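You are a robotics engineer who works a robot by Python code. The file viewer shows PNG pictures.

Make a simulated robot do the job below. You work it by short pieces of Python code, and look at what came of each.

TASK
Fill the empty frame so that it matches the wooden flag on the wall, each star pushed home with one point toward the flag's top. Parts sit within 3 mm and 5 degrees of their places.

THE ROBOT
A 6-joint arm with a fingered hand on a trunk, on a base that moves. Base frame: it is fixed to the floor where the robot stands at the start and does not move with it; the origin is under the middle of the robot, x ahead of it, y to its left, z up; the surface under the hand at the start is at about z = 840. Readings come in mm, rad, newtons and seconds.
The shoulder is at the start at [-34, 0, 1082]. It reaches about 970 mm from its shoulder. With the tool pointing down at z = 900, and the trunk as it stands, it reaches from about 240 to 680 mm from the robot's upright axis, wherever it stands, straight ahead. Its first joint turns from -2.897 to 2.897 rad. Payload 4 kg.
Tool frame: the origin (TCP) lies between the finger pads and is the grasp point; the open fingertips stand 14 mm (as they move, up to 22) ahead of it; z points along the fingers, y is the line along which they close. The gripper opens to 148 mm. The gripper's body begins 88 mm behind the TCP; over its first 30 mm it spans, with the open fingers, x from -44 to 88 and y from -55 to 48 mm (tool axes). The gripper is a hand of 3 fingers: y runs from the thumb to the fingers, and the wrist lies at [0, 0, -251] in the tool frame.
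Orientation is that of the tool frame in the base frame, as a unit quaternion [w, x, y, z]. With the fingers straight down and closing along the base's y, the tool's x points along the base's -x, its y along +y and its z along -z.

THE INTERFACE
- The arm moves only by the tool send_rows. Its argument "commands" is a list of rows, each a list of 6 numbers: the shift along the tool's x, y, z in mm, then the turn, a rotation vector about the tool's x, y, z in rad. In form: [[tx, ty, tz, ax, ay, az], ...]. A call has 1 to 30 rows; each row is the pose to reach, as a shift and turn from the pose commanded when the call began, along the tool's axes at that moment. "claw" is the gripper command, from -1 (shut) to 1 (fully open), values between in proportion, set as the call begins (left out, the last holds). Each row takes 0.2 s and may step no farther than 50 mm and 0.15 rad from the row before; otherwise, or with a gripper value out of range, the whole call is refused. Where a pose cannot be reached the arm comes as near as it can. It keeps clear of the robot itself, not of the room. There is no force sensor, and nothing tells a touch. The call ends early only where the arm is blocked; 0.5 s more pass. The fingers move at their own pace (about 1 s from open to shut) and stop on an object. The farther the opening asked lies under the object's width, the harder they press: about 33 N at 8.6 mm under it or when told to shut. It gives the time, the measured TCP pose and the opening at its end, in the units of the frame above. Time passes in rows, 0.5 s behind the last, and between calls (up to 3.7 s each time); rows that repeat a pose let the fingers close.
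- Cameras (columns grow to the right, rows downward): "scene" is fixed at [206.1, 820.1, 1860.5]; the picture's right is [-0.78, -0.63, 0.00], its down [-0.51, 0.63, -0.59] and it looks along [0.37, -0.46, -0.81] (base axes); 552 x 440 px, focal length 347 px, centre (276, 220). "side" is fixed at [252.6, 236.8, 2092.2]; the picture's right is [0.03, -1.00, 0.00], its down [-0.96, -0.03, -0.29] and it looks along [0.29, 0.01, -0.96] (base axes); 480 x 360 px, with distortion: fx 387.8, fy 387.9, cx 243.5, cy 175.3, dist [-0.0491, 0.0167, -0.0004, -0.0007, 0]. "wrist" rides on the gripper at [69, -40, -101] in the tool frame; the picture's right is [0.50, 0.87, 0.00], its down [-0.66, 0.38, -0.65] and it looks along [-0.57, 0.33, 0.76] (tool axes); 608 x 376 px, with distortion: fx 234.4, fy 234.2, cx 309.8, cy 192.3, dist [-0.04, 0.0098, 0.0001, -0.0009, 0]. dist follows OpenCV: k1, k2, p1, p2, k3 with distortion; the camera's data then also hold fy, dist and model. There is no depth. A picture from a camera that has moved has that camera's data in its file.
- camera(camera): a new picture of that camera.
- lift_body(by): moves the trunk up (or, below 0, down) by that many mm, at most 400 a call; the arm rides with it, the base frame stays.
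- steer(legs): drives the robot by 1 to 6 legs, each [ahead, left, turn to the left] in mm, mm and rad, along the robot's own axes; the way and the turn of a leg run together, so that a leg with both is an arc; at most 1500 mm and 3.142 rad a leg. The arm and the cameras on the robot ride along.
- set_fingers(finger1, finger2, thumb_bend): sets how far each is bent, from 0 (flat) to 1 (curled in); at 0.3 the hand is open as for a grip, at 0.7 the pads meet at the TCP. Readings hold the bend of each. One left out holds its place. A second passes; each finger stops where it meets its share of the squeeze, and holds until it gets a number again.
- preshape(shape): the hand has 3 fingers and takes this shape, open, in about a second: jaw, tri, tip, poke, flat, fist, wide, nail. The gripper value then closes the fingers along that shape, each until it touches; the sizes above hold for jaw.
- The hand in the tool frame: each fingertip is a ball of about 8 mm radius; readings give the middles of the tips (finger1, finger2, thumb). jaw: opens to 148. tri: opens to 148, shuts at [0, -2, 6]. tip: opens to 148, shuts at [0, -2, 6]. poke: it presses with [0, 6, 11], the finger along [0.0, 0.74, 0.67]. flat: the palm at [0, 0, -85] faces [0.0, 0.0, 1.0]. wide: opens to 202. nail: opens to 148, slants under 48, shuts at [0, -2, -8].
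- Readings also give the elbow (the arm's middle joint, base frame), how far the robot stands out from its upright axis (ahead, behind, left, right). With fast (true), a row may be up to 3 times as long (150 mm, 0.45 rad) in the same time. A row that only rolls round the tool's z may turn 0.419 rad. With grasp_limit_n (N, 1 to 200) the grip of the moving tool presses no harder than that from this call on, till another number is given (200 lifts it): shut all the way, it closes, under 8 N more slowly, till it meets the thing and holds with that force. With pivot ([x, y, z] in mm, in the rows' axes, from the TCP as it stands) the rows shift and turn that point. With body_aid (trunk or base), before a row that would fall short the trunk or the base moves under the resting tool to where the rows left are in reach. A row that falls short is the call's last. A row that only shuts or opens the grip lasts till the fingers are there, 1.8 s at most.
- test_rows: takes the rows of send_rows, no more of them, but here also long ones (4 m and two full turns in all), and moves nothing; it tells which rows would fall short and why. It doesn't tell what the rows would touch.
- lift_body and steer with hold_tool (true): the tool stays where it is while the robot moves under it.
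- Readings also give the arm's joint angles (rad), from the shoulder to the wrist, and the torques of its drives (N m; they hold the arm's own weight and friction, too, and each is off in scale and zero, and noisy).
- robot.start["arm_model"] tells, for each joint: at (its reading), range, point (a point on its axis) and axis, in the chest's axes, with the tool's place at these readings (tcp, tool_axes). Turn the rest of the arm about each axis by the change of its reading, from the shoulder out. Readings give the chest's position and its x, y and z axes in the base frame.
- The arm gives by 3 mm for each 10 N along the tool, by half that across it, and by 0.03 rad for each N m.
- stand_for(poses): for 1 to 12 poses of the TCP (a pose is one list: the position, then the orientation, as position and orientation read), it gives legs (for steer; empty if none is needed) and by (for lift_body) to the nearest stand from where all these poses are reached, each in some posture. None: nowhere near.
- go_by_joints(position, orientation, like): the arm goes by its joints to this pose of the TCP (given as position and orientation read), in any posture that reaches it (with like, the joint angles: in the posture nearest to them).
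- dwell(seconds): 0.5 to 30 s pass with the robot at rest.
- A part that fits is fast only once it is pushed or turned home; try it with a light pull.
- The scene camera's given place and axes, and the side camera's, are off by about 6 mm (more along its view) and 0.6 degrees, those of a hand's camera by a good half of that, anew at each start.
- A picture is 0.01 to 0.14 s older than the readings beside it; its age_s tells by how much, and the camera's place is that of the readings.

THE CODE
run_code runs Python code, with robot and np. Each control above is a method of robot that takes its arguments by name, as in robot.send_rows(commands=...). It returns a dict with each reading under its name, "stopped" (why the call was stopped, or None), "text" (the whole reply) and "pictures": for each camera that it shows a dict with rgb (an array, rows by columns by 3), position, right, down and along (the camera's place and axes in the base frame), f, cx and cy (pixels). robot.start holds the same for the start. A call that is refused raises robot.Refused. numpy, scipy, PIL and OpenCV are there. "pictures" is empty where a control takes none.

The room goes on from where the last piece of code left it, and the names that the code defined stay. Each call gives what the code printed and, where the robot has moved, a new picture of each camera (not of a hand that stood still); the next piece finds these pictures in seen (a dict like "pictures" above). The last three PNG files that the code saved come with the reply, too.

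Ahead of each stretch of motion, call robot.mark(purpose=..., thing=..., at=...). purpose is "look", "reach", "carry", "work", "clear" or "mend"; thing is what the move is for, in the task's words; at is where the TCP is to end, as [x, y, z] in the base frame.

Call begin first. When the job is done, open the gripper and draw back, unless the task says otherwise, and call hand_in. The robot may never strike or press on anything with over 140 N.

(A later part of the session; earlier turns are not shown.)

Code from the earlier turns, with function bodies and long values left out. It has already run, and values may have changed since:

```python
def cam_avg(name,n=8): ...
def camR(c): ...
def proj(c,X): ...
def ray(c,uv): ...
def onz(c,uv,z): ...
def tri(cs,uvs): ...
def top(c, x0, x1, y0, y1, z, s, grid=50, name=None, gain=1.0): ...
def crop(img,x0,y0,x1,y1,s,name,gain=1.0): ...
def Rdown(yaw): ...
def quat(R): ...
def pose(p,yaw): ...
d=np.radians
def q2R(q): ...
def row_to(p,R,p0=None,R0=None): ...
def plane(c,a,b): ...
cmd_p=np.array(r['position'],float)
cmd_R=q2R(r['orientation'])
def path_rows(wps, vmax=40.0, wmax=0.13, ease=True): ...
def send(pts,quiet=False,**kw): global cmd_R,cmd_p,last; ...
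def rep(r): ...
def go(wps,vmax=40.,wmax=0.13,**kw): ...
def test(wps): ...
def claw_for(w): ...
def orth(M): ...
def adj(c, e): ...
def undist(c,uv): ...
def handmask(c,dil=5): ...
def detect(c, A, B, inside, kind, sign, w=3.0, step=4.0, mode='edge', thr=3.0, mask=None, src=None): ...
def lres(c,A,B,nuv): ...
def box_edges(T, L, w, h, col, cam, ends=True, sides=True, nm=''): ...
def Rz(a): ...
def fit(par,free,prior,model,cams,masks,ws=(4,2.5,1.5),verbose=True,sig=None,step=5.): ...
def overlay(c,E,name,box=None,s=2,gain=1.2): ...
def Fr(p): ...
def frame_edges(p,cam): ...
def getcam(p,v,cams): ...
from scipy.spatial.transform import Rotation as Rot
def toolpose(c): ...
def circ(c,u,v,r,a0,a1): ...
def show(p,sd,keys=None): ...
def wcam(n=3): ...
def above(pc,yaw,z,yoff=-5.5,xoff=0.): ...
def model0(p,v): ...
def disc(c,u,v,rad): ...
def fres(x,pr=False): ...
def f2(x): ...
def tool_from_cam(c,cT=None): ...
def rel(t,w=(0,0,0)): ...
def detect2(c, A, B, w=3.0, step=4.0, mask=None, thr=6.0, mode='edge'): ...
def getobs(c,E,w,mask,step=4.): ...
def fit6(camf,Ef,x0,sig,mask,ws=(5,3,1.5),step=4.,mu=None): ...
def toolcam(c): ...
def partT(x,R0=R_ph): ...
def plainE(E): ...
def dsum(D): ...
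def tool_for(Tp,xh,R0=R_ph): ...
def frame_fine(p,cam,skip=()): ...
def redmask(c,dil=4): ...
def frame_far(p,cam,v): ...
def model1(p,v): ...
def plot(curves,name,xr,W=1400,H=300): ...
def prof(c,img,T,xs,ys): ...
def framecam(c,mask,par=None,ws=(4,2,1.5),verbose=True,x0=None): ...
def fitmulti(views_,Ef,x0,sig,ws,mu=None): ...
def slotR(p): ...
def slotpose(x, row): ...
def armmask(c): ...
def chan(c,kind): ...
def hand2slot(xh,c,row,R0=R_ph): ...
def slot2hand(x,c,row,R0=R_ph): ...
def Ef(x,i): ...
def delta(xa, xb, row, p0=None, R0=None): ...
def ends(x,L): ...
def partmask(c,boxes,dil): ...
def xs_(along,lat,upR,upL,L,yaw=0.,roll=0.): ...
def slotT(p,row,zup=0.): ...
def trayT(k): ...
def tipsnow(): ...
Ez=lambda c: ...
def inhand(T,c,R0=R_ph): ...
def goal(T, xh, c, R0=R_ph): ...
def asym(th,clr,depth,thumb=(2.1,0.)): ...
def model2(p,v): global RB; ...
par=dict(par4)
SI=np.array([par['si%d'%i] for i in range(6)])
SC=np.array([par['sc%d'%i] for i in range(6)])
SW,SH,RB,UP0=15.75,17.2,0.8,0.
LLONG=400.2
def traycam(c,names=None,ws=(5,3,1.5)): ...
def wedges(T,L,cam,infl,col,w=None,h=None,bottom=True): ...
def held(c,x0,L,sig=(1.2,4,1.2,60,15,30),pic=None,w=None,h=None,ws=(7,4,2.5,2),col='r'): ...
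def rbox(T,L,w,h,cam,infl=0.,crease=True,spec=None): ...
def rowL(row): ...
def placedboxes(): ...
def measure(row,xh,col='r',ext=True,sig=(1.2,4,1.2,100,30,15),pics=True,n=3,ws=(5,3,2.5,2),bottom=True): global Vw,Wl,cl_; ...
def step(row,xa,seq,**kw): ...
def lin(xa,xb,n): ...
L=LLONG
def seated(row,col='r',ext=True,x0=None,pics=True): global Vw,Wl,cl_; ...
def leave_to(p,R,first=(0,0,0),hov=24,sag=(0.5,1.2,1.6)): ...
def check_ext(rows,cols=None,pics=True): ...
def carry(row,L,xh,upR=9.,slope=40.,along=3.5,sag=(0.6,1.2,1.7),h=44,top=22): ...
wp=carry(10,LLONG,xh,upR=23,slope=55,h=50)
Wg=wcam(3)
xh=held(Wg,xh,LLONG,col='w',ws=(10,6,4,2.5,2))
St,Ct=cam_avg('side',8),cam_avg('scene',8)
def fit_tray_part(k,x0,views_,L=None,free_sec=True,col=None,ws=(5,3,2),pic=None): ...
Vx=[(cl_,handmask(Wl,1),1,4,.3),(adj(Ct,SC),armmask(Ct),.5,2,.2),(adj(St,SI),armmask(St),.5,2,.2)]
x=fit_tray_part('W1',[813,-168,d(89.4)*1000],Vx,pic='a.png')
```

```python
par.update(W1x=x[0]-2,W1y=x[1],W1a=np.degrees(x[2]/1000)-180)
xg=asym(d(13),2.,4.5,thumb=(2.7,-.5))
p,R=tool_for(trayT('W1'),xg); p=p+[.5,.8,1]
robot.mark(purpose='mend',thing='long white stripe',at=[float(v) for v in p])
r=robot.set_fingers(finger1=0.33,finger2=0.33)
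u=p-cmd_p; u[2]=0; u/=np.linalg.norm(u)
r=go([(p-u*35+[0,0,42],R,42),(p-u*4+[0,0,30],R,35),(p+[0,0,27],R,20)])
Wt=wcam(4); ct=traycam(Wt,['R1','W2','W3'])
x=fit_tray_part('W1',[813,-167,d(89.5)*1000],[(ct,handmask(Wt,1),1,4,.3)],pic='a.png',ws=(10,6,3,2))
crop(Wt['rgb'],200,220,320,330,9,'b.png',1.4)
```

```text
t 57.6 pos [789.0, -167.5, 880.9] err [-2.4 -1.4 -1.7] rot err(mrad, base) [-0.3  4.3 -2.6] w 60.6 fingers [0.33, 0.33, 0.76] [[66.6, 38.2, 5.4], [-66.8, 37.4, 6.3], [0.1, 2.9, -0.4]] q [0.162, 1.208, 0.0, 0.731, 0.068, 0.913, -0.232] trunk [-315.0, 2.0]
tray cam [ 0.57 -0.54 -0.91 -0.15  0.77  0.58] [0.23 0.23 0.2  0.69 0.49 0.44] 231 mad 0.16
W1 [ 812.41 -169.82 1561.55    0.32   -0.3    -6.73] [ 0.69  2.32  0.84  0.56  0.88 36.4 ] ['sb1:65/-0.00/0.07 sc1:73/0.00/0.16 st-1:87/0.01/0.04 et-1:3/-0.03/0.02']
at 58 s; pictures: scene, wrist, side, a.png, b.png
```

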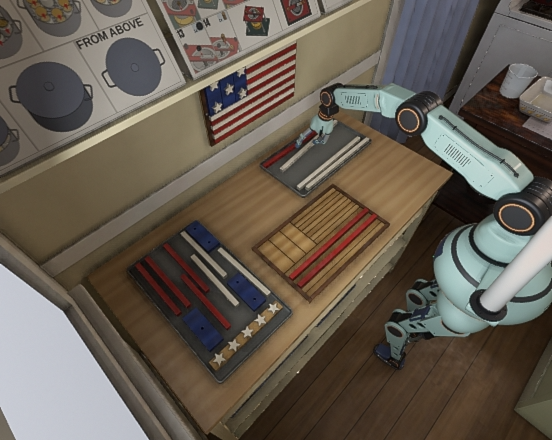

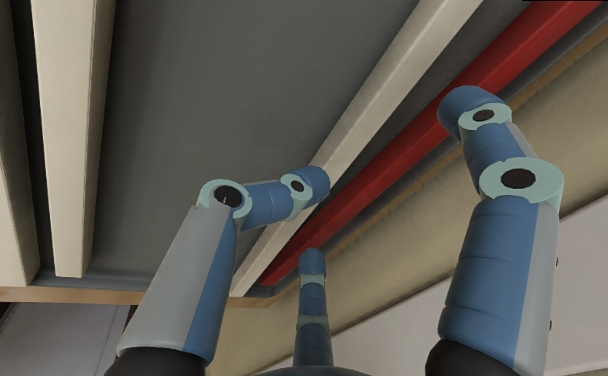

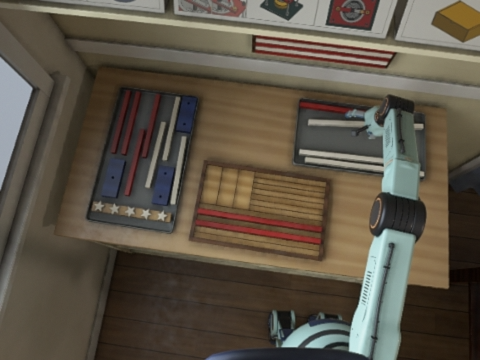

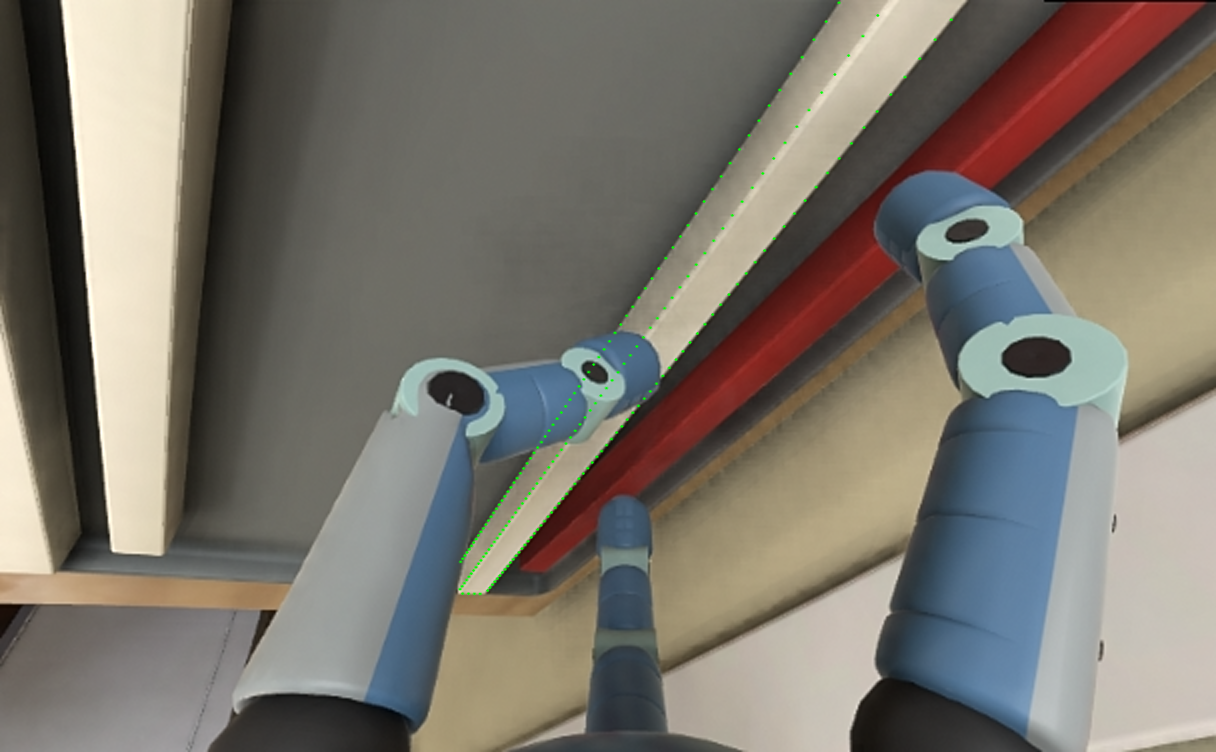

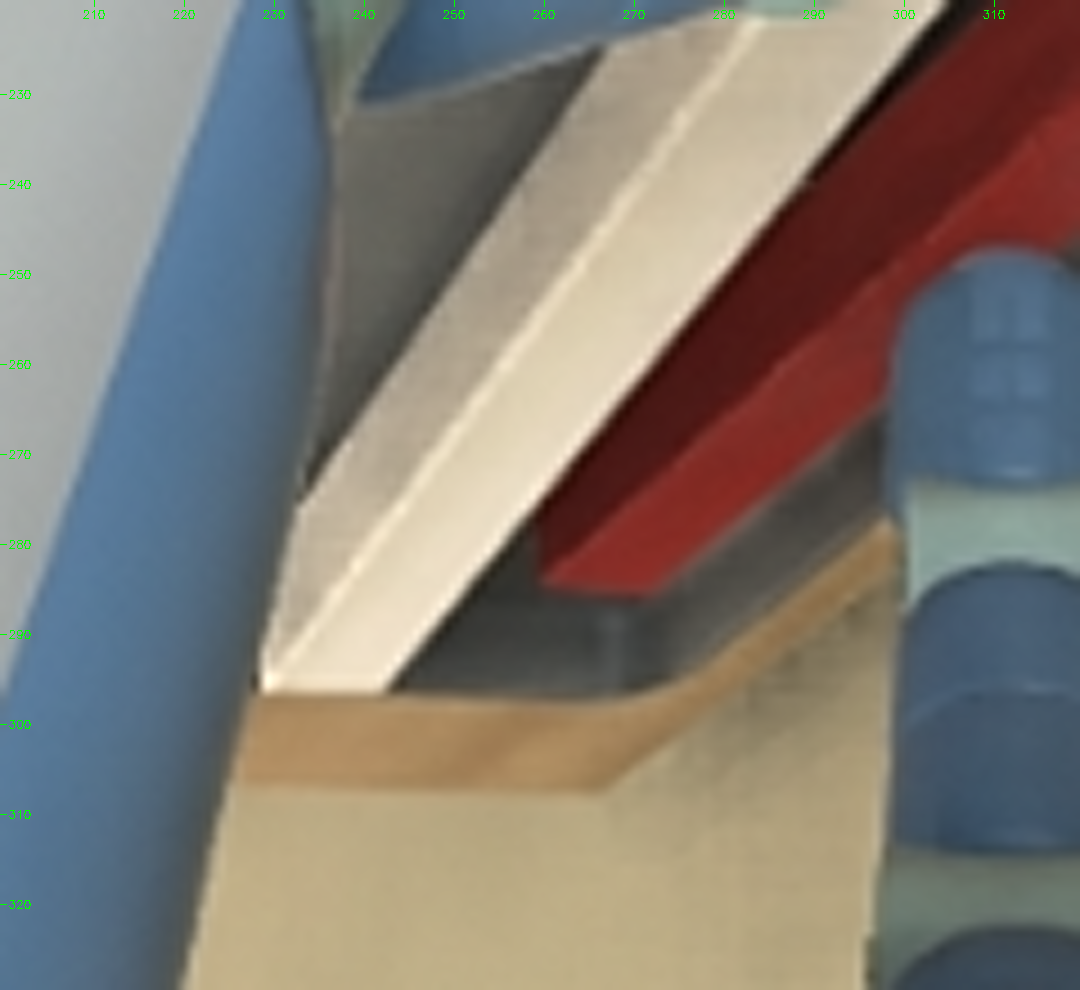

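```python
par.update(W1x=812.5,W1y=-168.,W1a=np.degrees(x[2]/1000)-180)
xg=asym(d(13),2.3,5.6,thumb=(2.9,-.4)); xg[0]=-4
pg,Rg=goal(trayT('W1'),xg,ct); print(xg.round(1),(pg-cmd_p).round(1))
T2=(np.array([777.,-160.,par['zt']]),Rz(d(180-93.)))
xg2=np.array([-2,37.8-15.6,1.8,0,0,0]); p2,R2=goal(T2,xg2,ct)
wp=[(pg+[0,0,13],Rg,15),(pg+[0,0,5],Rg,8),(pg,Rg,5),(p2,R2,8)]
test(wp)
robot.mark(purpose='work',thing='long white stripe',at=[float(v) for v in p2])
r=go(wp,wmax=.05)
Wt=wcam(3); ct=traycam(Wt,['R1','W2','W3'])
x=fit_tray_part('W1',[777,-160,d(87)*1000],[(ct,handmask(Wt,1),1,4,.3)],pic='a.png',ws=(10,6,3,2))
```

```text
[ -4.   22.   -1.7 226.9   0.    0. ] [  0.9   3.  -28.1]
every row is in reach
t 59.9 pos [756.2, -155.8, 863.3] err [0.4 0.3 0.4] rot err(mrad, base) [ 1.6  1.1 -3. ] w 60.6 fingers [0.33, 0.35, 0.76] [[66.6, 38.2, 5.4], [-63.2, 35.4, 6.5], [0.1, 2.9, -0.4]] q [0.143, 1.356, 0.0, 0.454, 0.012, 1.257, -0.134] trunk [-315.0, 2.0]
tray cam [ 0.23 -0.5   0.45  7.69 -6.24 -6.69] [0.48 0.66 0.55 0.71 0.63 0.64] 169 mad 0.30
W1 [ 776.13 -158.91 1493.74   -0.01   -0.68    7.83] [ 0.44  2.77  0.68  0.48  0.98 33.58] ['sb1:84/-0.01/0.06 sc1:102/0.02/0.22 st-1:96/0.00/0.07 et-1:3/-0.03/0.08']
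at 60 s; pictures: scene, wrist, side, a.png
```

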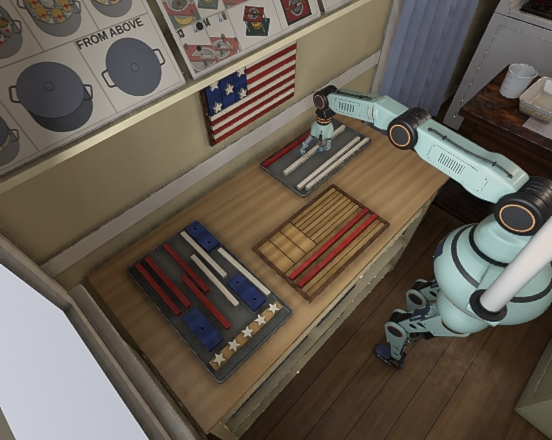

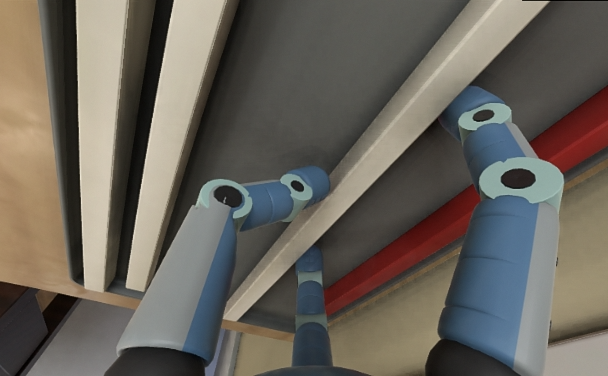

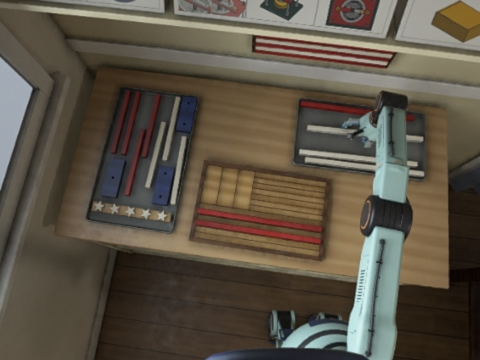

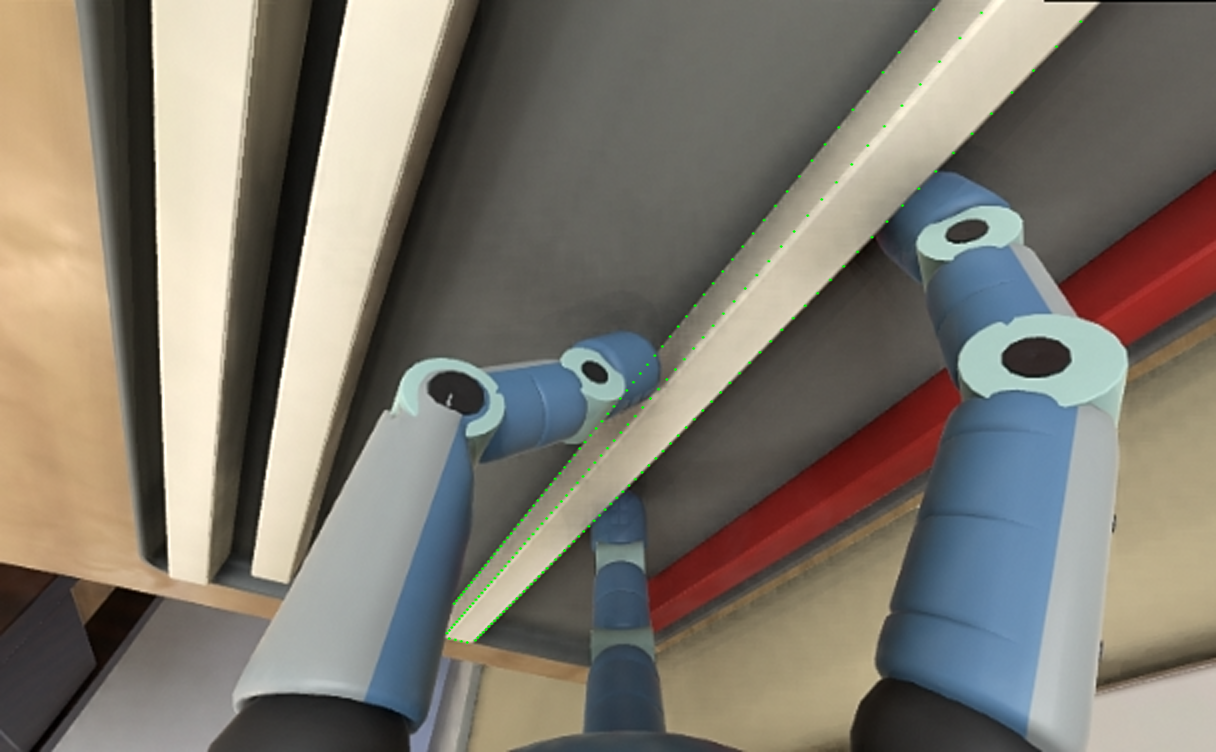

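```python
robot.mark(purpose='reach',thing='long white stripe',at=[float(v) for v in cmd_p])
r=robot.set_fingers(finger1=0.62,finger2=0.62,thumb_bend=0.61); rep(r)
print(tipsnow().round(1))
Wt=wcam(2); crop(Wt['rgb'],0,0,608,376,2,'a.png',1.1); print(tipsnow().round(1))
```

```text
t 61.1 pos [756.2, -155.9, 863.4] err [0.4 0.2 0.5] rot err(mrad, base) [ 1.6  1.1 -3. ] w 41.4 fingers [0.52, 0.54, 0.61] [[35.3, 19.9, 9.3], [-32.2, 18.7, 8.2], [-0.1, -23.5, 5.7]] q [0.143, 1.358, 0.0, 0.454, 0.012, 1.258, -0.134] trunk [-315.0, 2.0]
[[ 29.9  16.7   8.9]
 [-29.1  16.7   7.9]
 [ -0.2 -25.8   6.8]]
[[ 20.6  10.2   6.9]
 [-20.4  11.3   6.9]
 [ -0.2 -25.8   6.8]]
at 62 s; pictures: scene, wrist, side, a.png
```

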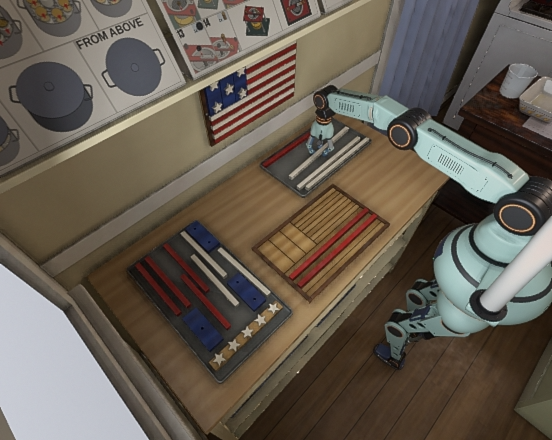

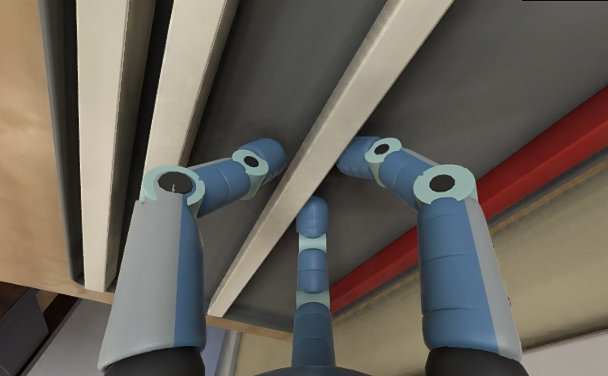

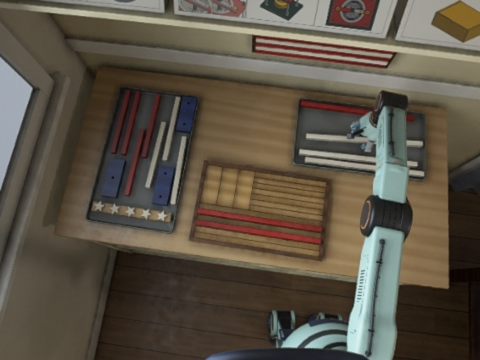

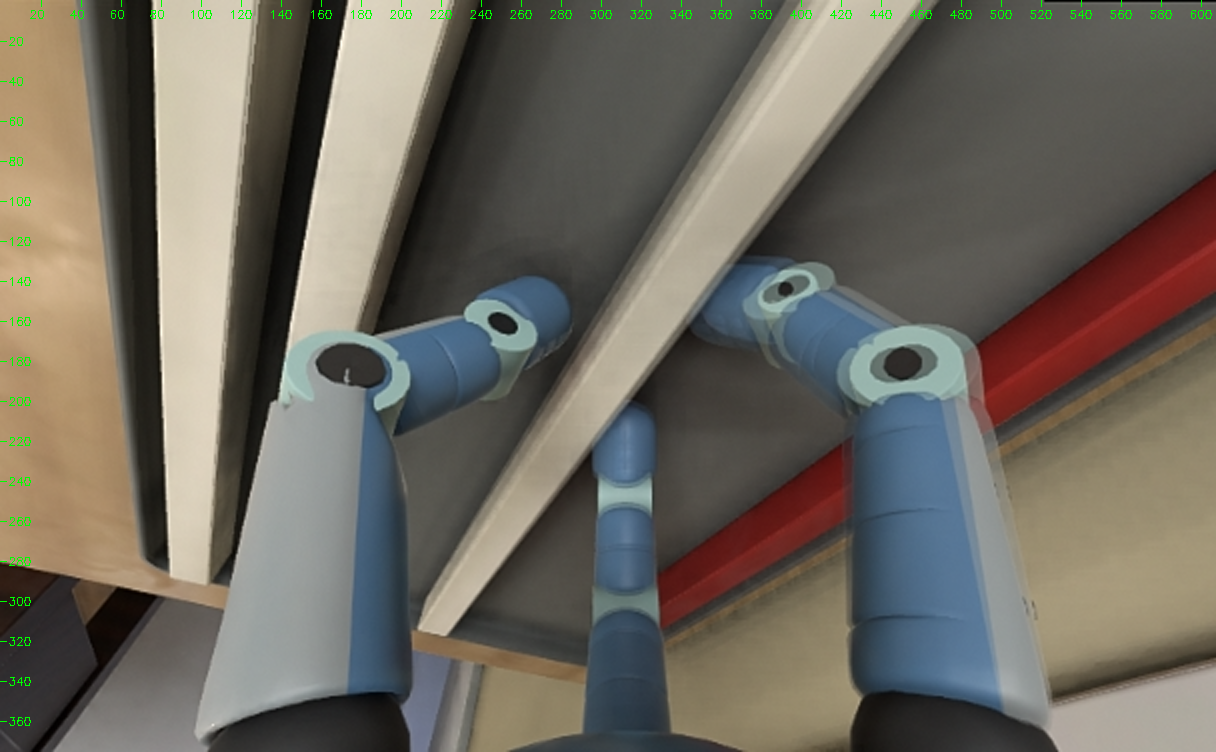

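```python
Wt=wcam(3); St,Ct=cam_avg('side',5),cam_avg('scene',5); ct=traycam(Wt,['W2','W3'])
Vx=[(ct,handmask(Wt,1),1,4,.3),(adj(Ct,SC),armmask(Ct),.5,2,.2),(adj(St,SI),armmask(St),.5,2,.2)]
x=fit_tray_part('W1',[752,-157,d(86.5)*1000],Vx,free_sec=False,pic='a.png',ws=(10,6,3,2))
par.update(W1x=x[0],W1y=x[1],W1a=np.degrees(x[2]/1000)-180)
x3=fit_tray_part('R1',[par['R1x'],par['R1y'],d(par['R1a']+180)*1000],Vx,free_sec=False)
xh=inhand(trayT('W1'),ct); print(xh.round(1)); xh_=held(Wt,xh,LLONG,col='w')
```

```text
tray cam [-0.21 -0.33 -0.49  2.96 -1.74 -1.72] [0.48 0.67 0.57 2.03 1.06 1.78] 101 mad 0.08
W1 [ 752.47 -159.49 1530.64   -0.     -0.     -0.02] [0.05 0.5  0.61 0.01 0.01 0.3 ] ['sb1:85/0.09/0.06 sc1:90/-0.24/0.30 st-1:81/-0.11/0.07 et-1:3/1.06/0.01', 'st-1:19/0.16/0.04 et-1:2/0.10/0.09', 'st-1:25/0.20/0.11 et-1:2/-0.17/0.05']
R1 [ 860.4  -140.54 1458.4     0.      0.     -0.01] [0.09 0.5  0.99 0.01 0.01 0.3 ] ['sb1:53/-0.18/0.09 sc1:46/-0.26/0.35 st-1:42/0.07/0.08', 'st-1:27/0.15/0.06', 'st-1:37/0.34/0.09 et-1:2/-0.00/0.10']
[ -4.   -3.9   1.6   0.1  -3.1 -15.4]
in hand [ -3.9  -4.    1.8 -12.2   0.6 -16.6   0. ] [1.2 0.2 0.6 9.2 3.2 1.3 0.1] sb1:84/-0.02/0.06 sc1:90/-0.00/0.17 st-1:81/0.04/0.07 et-1:3/0.00/0.03
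at 62 s; pictures: a.png
```

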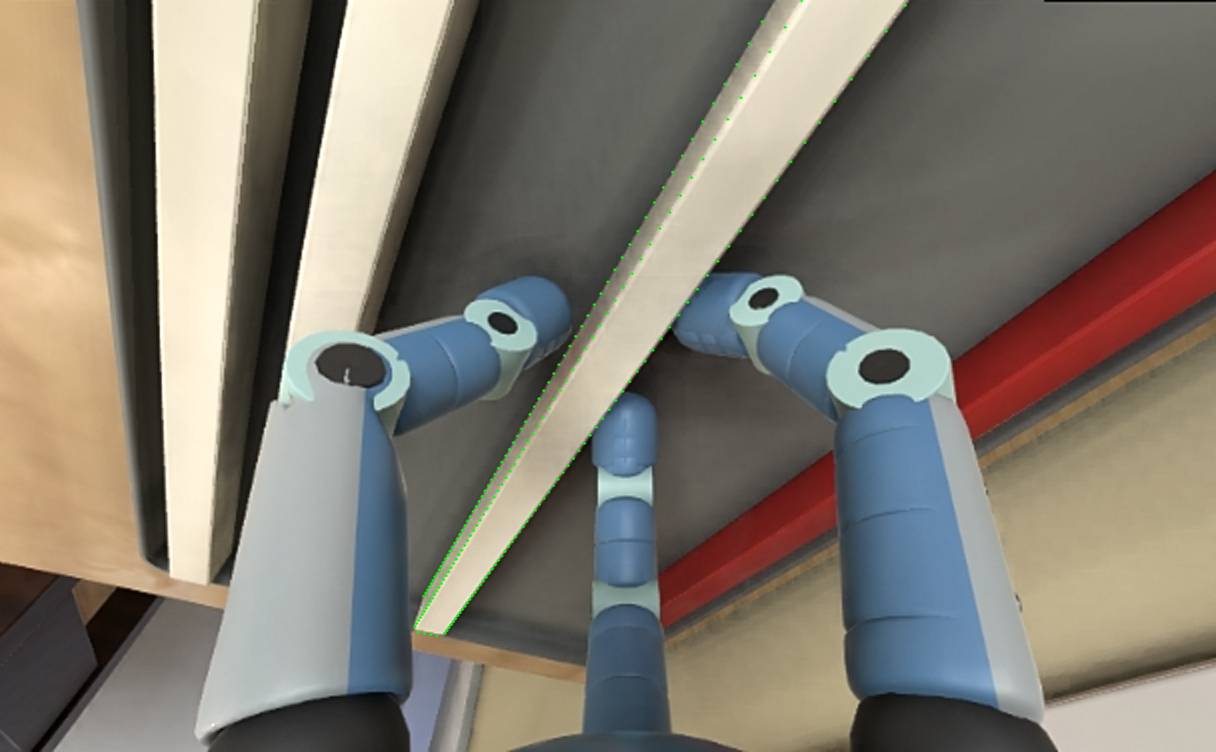

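```python
par.update(R1x=x3[0],R1y=x3[1],R1a=np.degrees(x3[2]/1000)-180)
xg=np.array([0,-5.,2.6,0,0,-6]); pg,Rg=goal(trayT('W1'),xg,ct); print((pg-cmd_p).round(1))
robot.mark(purpose='reach',thing='long white stripe',at=[float(v) for v in pg])
r=send([(pg,Rg)])
r=send([(pg,Rg)],claw=claw_for(19))
Wg=wcam(2); xh=held(Wg,xg,LLONG,col='w',ws=(8,4,2.5,2))
robot.mark(purpose='carry',thing='long white stripe',at=[450.,197.,880.])
r=go([(cmd_p+[0,0,14],cmd_R,7),(cmd_p+[-4,4,28],cmd_R,16)])
Wg=wcam(2); xh=held(Wg,xh,LLONG,col='w',pic='a.png',ws=(8,4,2.5,2))
```

```text
[ 0.9 -4.   1. ]
t 62.5 pos [757.2, -159.4, 862.6] err [ 0.6  0.7 -1.3] rot err(mrad, base) [ 4.7 -1.9 -6.8] w 26.1 fingers [0.62, 0.62, 0.61] [[20.0, 12.5, 6.2], [-19.4, 11.5, 6.0], [-0.1, -25.1, 6.1]] q [0.148, 1.382, 0.0, 0.398, 0.012, 1.288, -0.148] trunk [-315.0, 2.0]
t 63.6 pos [757.1, -159.4, 862.1] err [ 0.5  0.7 -1.8] rot err(mrad, base) [ 4.7 -1.9 -6.8] w 21.9 jaw [0.71, 0.71, 0.63] [[6.6, 8.5, 2.1], [-6.0, 8.7, 2.6], [-0.4, -18.9, 4.0]] q [0.148, 1.381, 0.0, 0.401, 0.012, 1.286, -0.148] trunk [-315.0, 2.0]
in hand [ -0.1  -6.    1.3 -86.6  -5.8  -5.    0.1] [1.2 0.2 0.6 9.5 3.3 1.1 0.1] sb1:75/-0.01/0.06 sc1:82/-0.10/0.23 st-1:80/0.04/0.04 et-1:2/-0.01/0.04
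t 64.8 pos [751.1, -156.8, 890.9] err [-1.5 -0.7 -1. ] rot err(mrad, base) [-2.2  5.3 -4. ] w 22.1 jaw [0.7, 0.71, 0.63] [[6.6, 8.5, 2.1], [-6.0, 8.7, 2.6], [-0.4, -18.9, 4.0]] q [0.143, 1.283, 0.0, 0.529, 0.005, 1.26, -0.141] trunk [-315.0, 2.0]
in hand [ -0.   -6.2   1.3 -93.6  -9.7  -9.1   0. ] [1.2 0.2 0.6 9.4 3.3 1.1 0.1] sb1:75/-0.02/0.05 sc1:84/-0.01/0.21 st-1:81/0.02/0.11 et-1:2/0.00/0.01
at 65 s; pictures: scene, wrist, side, a.png
```

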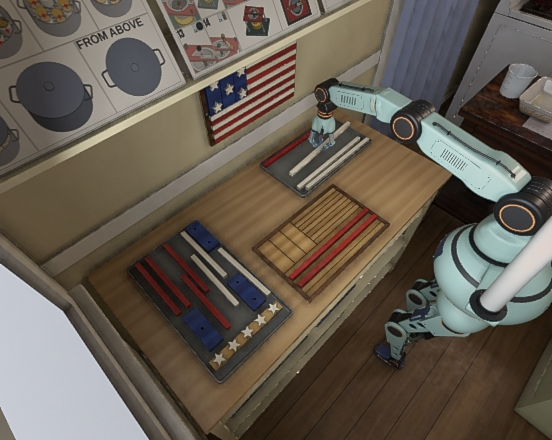

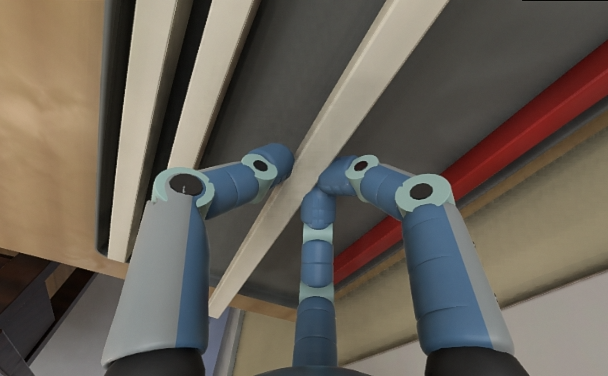

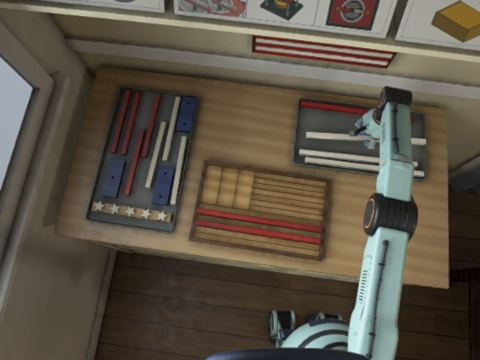

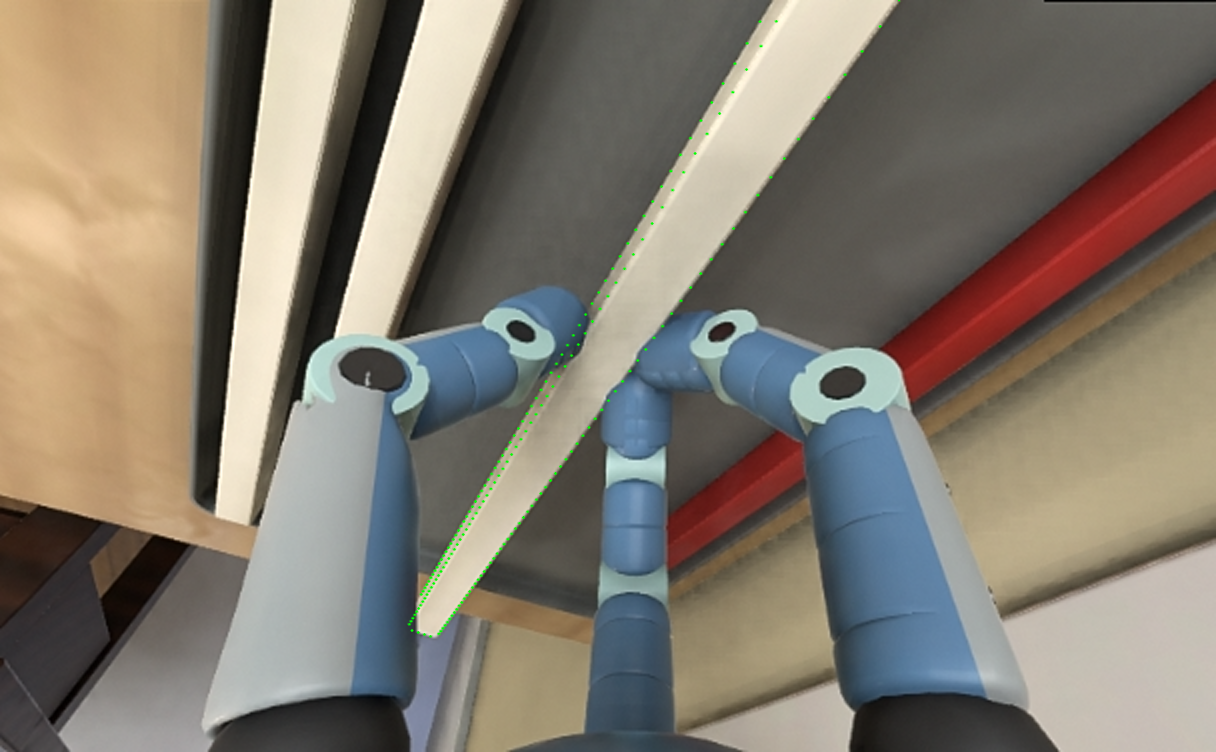

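```python
def carry2(row,L,xh,upR=9.,slope=40.,along=3.5,sag=(0.3,.9,1.5),top=22,h=22):
    x=xs_(along,0,upR,upR+slope*L/1e3,L); p,R=tool_for(slotpose(x,row),xh); p=p+np.array(sag)
    p0=cmd_p.copy(); u=p-p0; u[2]=0; u/=np.linalg.norm(u)
    return [(p0+u*16+[0,0,h*.6],cmd_R,22),(p0+u*50+[0,0,h],cmd_R,36),(p-u*40+[0,0,top],R,40),(p-u*4+[0,0,7],R,25),(p,R,8)]
wp=carry2(10,LLONG,xh,upR=21,slope=48,top=16,h=26); test(wp)
robot.mark(purpose='carry',thing='long white stripe',at=[float(v) for v in wp[-1][0]-[0,0,20]])
r=go(wp)
xc=measure(10,xh,col='w')
```

```text
every row is in reach
t 68.7 pos [453.2, 199.4, 895.7] err [ 0.2 -0.5 -3.5] rot err(mrad, base) [0.5 1.8 1.7] w 21.5 jaw [0.71, 0.71, 0.63] [[6.6, 6.6, 1.3], [-5.6, 6.8, 2.2], [-0.1, -20.2, 5.0]] q [-0.496, 0.634, 0.0, 1.934, 0.124, 0.56, 0.475] trunk [-315.0, 2.0]
frame cam [-0.54 -0.06  0.71 -0.82  0.16 -0.68] [0.08 0.08 0.04 0.32 0.37 0.3 ] 471 mad 0.08
wrist: right end: lat -1.09 up 18.89 | left end: lat -2.95 up 41.54 | along 4.37 roll 3 | sd [1.2 0.2 0.7 9.3 3.4 1. ] | hand [  0.1  -6.5   1.5 -89.3  -0.9  -4.3]
     sb1:75/-0.02/0.09 sc1:81/0.00/0.15 st-1:80/0.03/0.10 et-1:2/0.02/0.10
all:   right end: lat -0.98 up 19.13 | left end: lat -2.85 up 42.48 | along 4.89 roll 3 [-0.   0.1  0.2]
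at 69 s; pictures: scene, wrist, side, a.png
```

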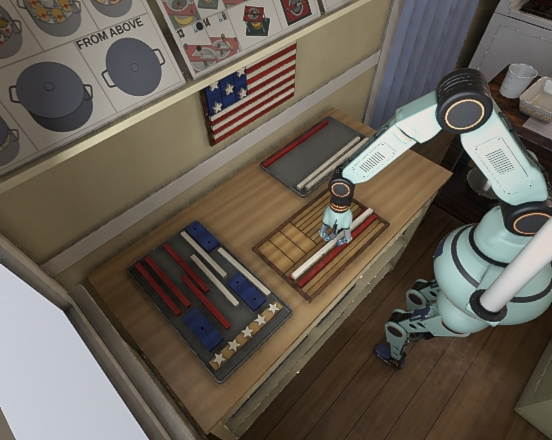

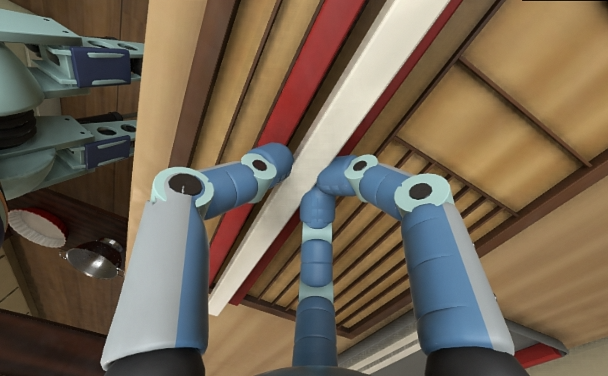

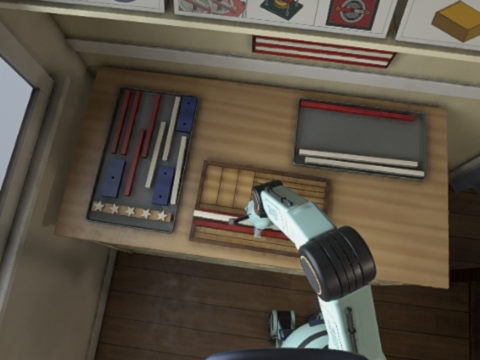

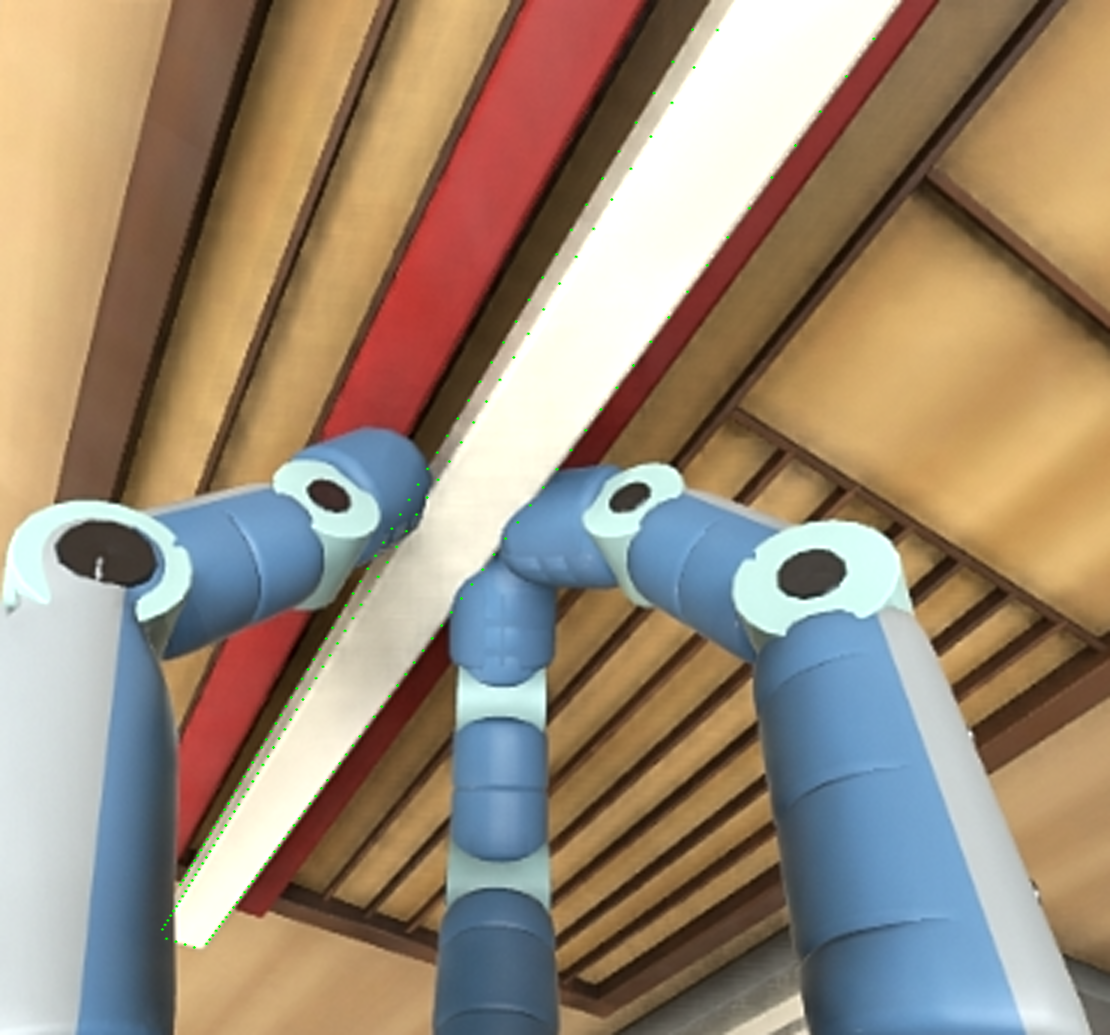

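```python
xa=xc.copy(); xh=slot2hand(xc,cl_,10); xa[0]=4.6
r=step(10,xa,[xs_(4,0,18,41,L),xs_(3.5,0,12,35,L),xs_(3,0,6.3,29.5,L)])
xc=measure(10,xh,col='w')
```

```text
t 69.8 pos [451.0, 198.6, 885.8] err [ 0.2  0.  -1.1] rot err(mrad, base) [-0.4  5.6 -2.9] w 21.5 jaw [0.71, 0.71, 0.63] [[6.6, 6.6, 1.3], [-5.6, 6.8, 2.2], [-0.1, -20.2, 5.0]] q [-0.494, 0.656, 0.0, 1.943, 0.131, 0.529, 0.466] trunk [-315.0, 2.0]
frame cam [ 0.53 -0.04  0.09 -0.33 -1.57  0.78] [0.07 0.08 0.04 0.29 0.35 0.3 ] 463 mad 0.09
wrist: right end: lat 1.55 up 6.61 | left end: lat -0.42 up 29.28 | along 3.10 roll 4 | sd [1.2 0.2 0.7 9.4 3.4 1. ] | hand [  0.3  -6.5   1.5 -89.7  -1.3  -4.1]
     sb1:75/-0.01/0.09 sc1:83/-0.01/0.15 st-1:81/0.02/0.09 et-1:2/0.02/0.09
all:   right end: lat 1.66 up 6.75 | left end: lat -0.27 up 30.64 | along 3.34 roll 4 [-0.   0.1  0.2]
at 70 s; pictures: scene, wrist, side, a.png
```

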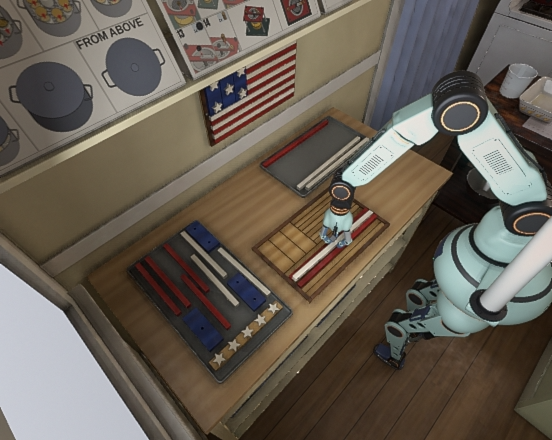

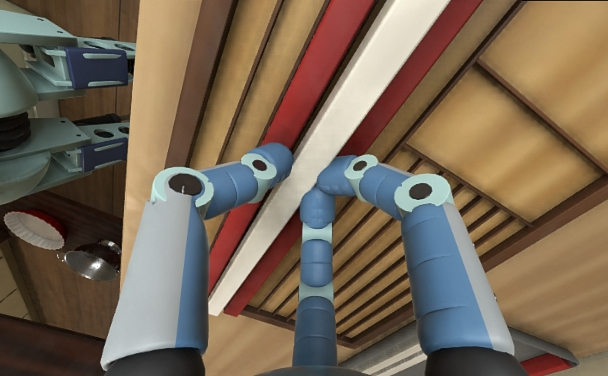

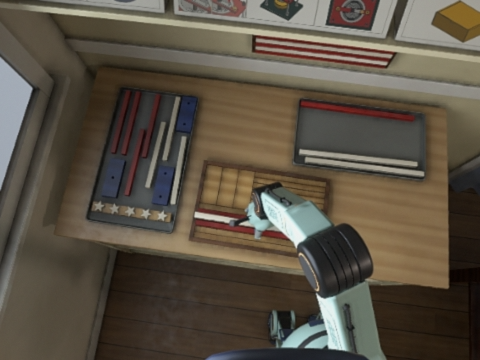

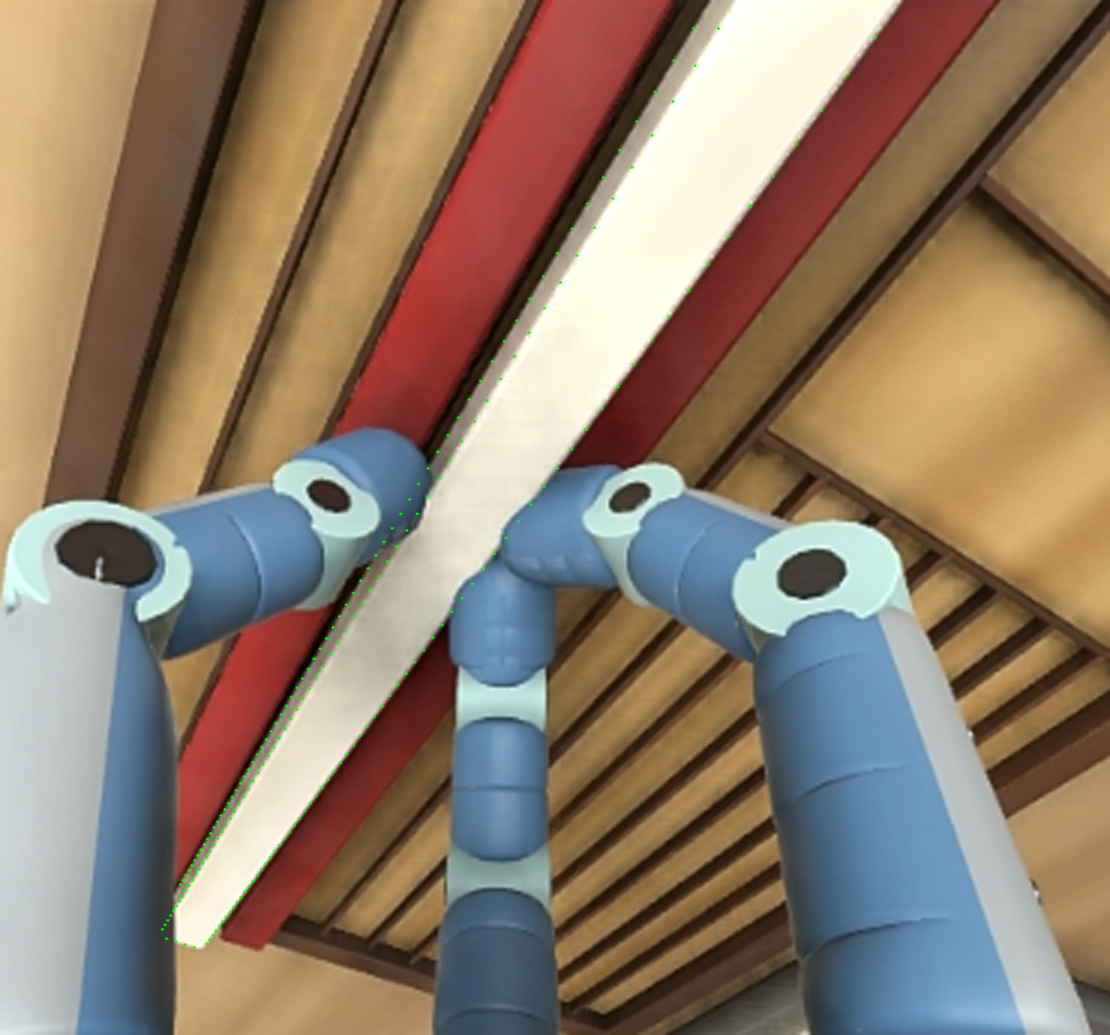

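```python
xa=xc.copy(); xh=slot2hand(xc,cl_,10)
r=step(10,xa,[xs_(3,-.15,6,29,L),xs_(3,-.15,4.6,27.8,L),xs_(2.5,-.15,1.4,25,L)])
xc=measure(10,xh,col='w')
```

```text
t 70.8 pos [450.7, 196.9, 878.6] err [-0.8 -1.  -3.6] rot err(mrad, base) [ 1.7 -0.9  0.3] w 21.5 jaw [0.71, 0.71, 0.63] [[6.6, 6.6, 1.3], [-5.6, 6.8, 2.2], [-0.1, -20.2, 5.0]] q [-0.489, 0.663, 0.0, 1.95, 0.14, 0.51, 0.443] trunk [-315.0, 2.0]
frame cam [ 0.01  1.69 -0.48  0.42 -0.39  0.71] [0.07 0.07 0.03 0.29 0.35 0.29] 464 mad 0.10
wrist: right end: lat -0.16 up 3.45 | left end: lat 0.10 up 23.81 | along 1.43 roll -1 | sd [1.2 0.2 0.7 9.4 3.4 1. ] | hand [  0.5  -6.5   1.5 -88.4 -12.8  -0.9]
     sb1:74/-0.01/0.09 sc1:82/-0.01/0.18 st-1:81/0.02/0.07 et-1:2/0.02/0.06
all:   right end: lat 0.08 up 3.75 | left end: lat 0.26 up 25.48 | along 1.96 roll -2 [-0.1 -0.3  0.1]
at 71 s; pictures: scene, wrist, side, a.png
```

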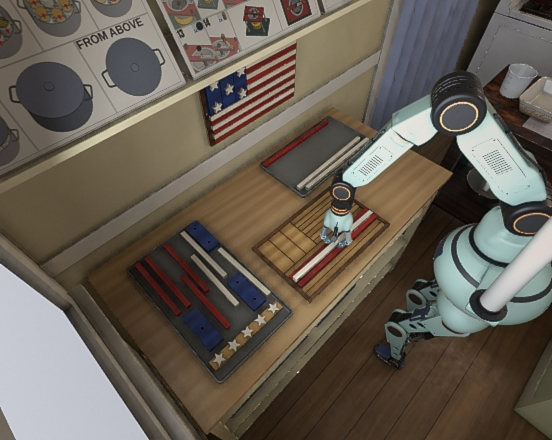

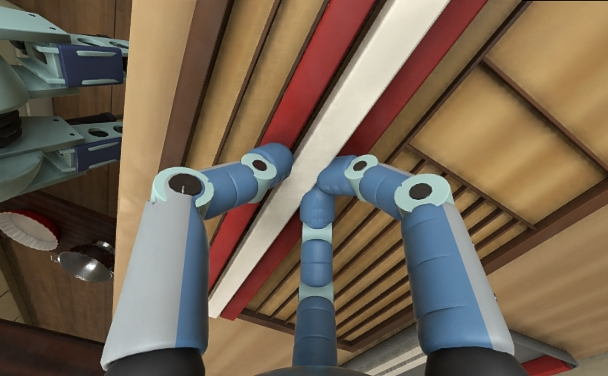

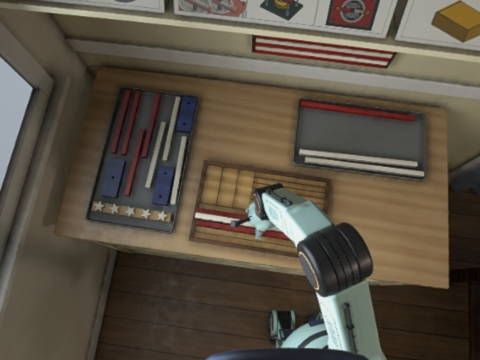

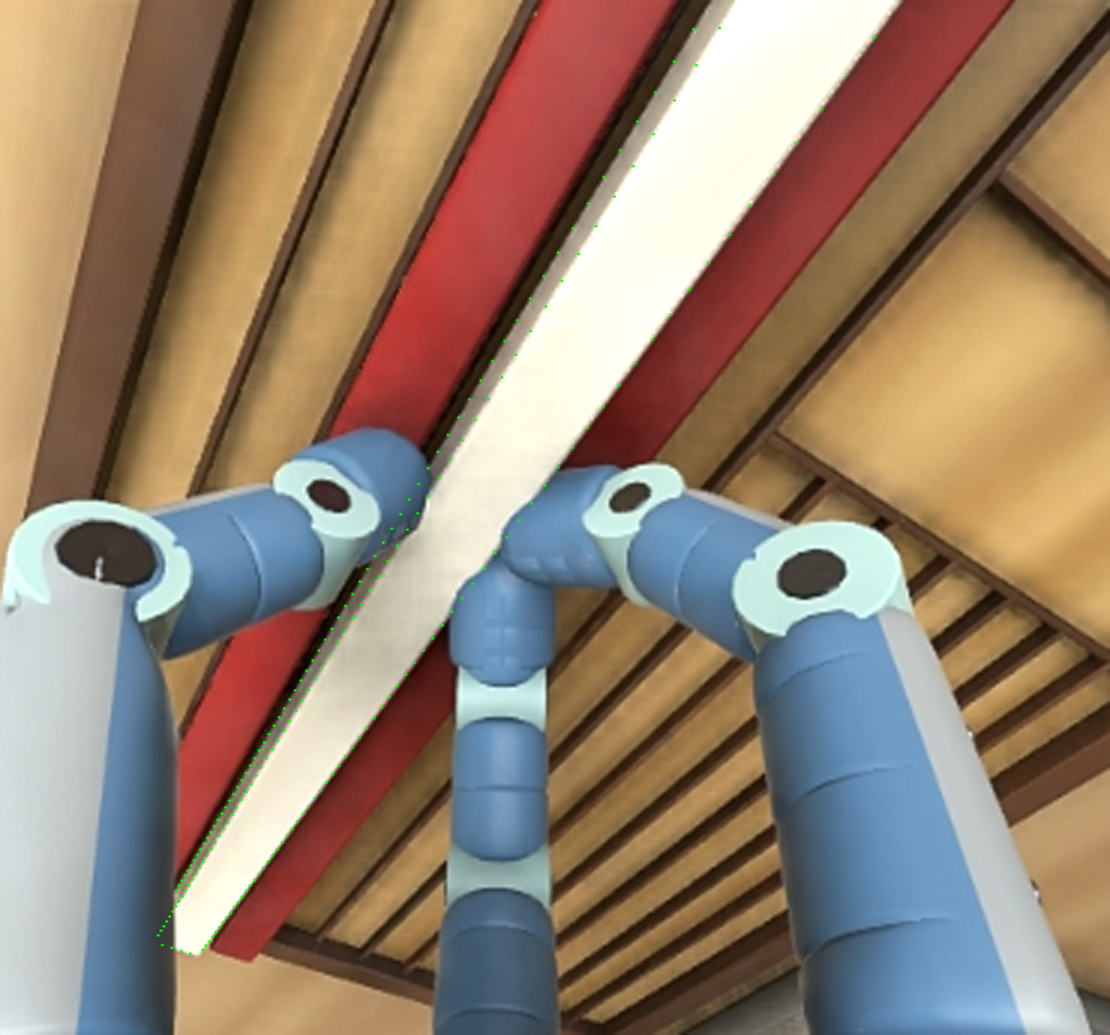

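```python
xa=xc.copy(); xa[0]=1.7; xh=slot2hand(xc,cl_,10); lat0=xa[1]; yw=xa[5]
r=step(10,xa,[xs_(1.8,lat0,2.2,24.4,L,yaw=yw),xs_(1.8,lat0,0.9,25,L,yaw=yw)])
xc=measure(10,xh,col='w')
```

```text
t 71.2 pos [450.7, 196.9, 878.7] err [-0.8 -1.1 -2.8] rot err(mrad, base) [-7.7 -0.5  0.2] w 21.5 jaw [0.71, 0.71, 0.63] [[6.6, 6.6, 1.3], [-5.6, 6.8, 2.2], [-0.1, -20.2, 5.0]] q [-0.489, 0.663, 0.0, 1.95, 0.14, 0.51, 0.443] trunk [-315.0, 2.0]
frame cam [ 0.    1.6  -0.45  0.38 -0.39  0.73] [0.07 0.07 0.03 0.29 0.35 0.29] 466 mad 0.10
wrist: right end: lat -0.11 up 1.75 | left end: lat 0.04 up 25.54 | along 1.70 roll -0 | sd [1.2 0.2 0.7 9.4 3.4 1.1] | hand [  0.7  -6.4   1.5 -88.   -4.3  -0.7]
     sb1:74/-0.01/0.09 sc1:81/-0.01/0.20 st-1:81/0.02/0.07 et-1:2/0.02/0.01
all:   right end: lat 0.02 up 1.88 | left end: lat 0.28 up 27.29 | along 1.85 roll -0 [-0.1 -0.1  0.1]
at 71 s; pictures: scene, wrist, side, a.png
```

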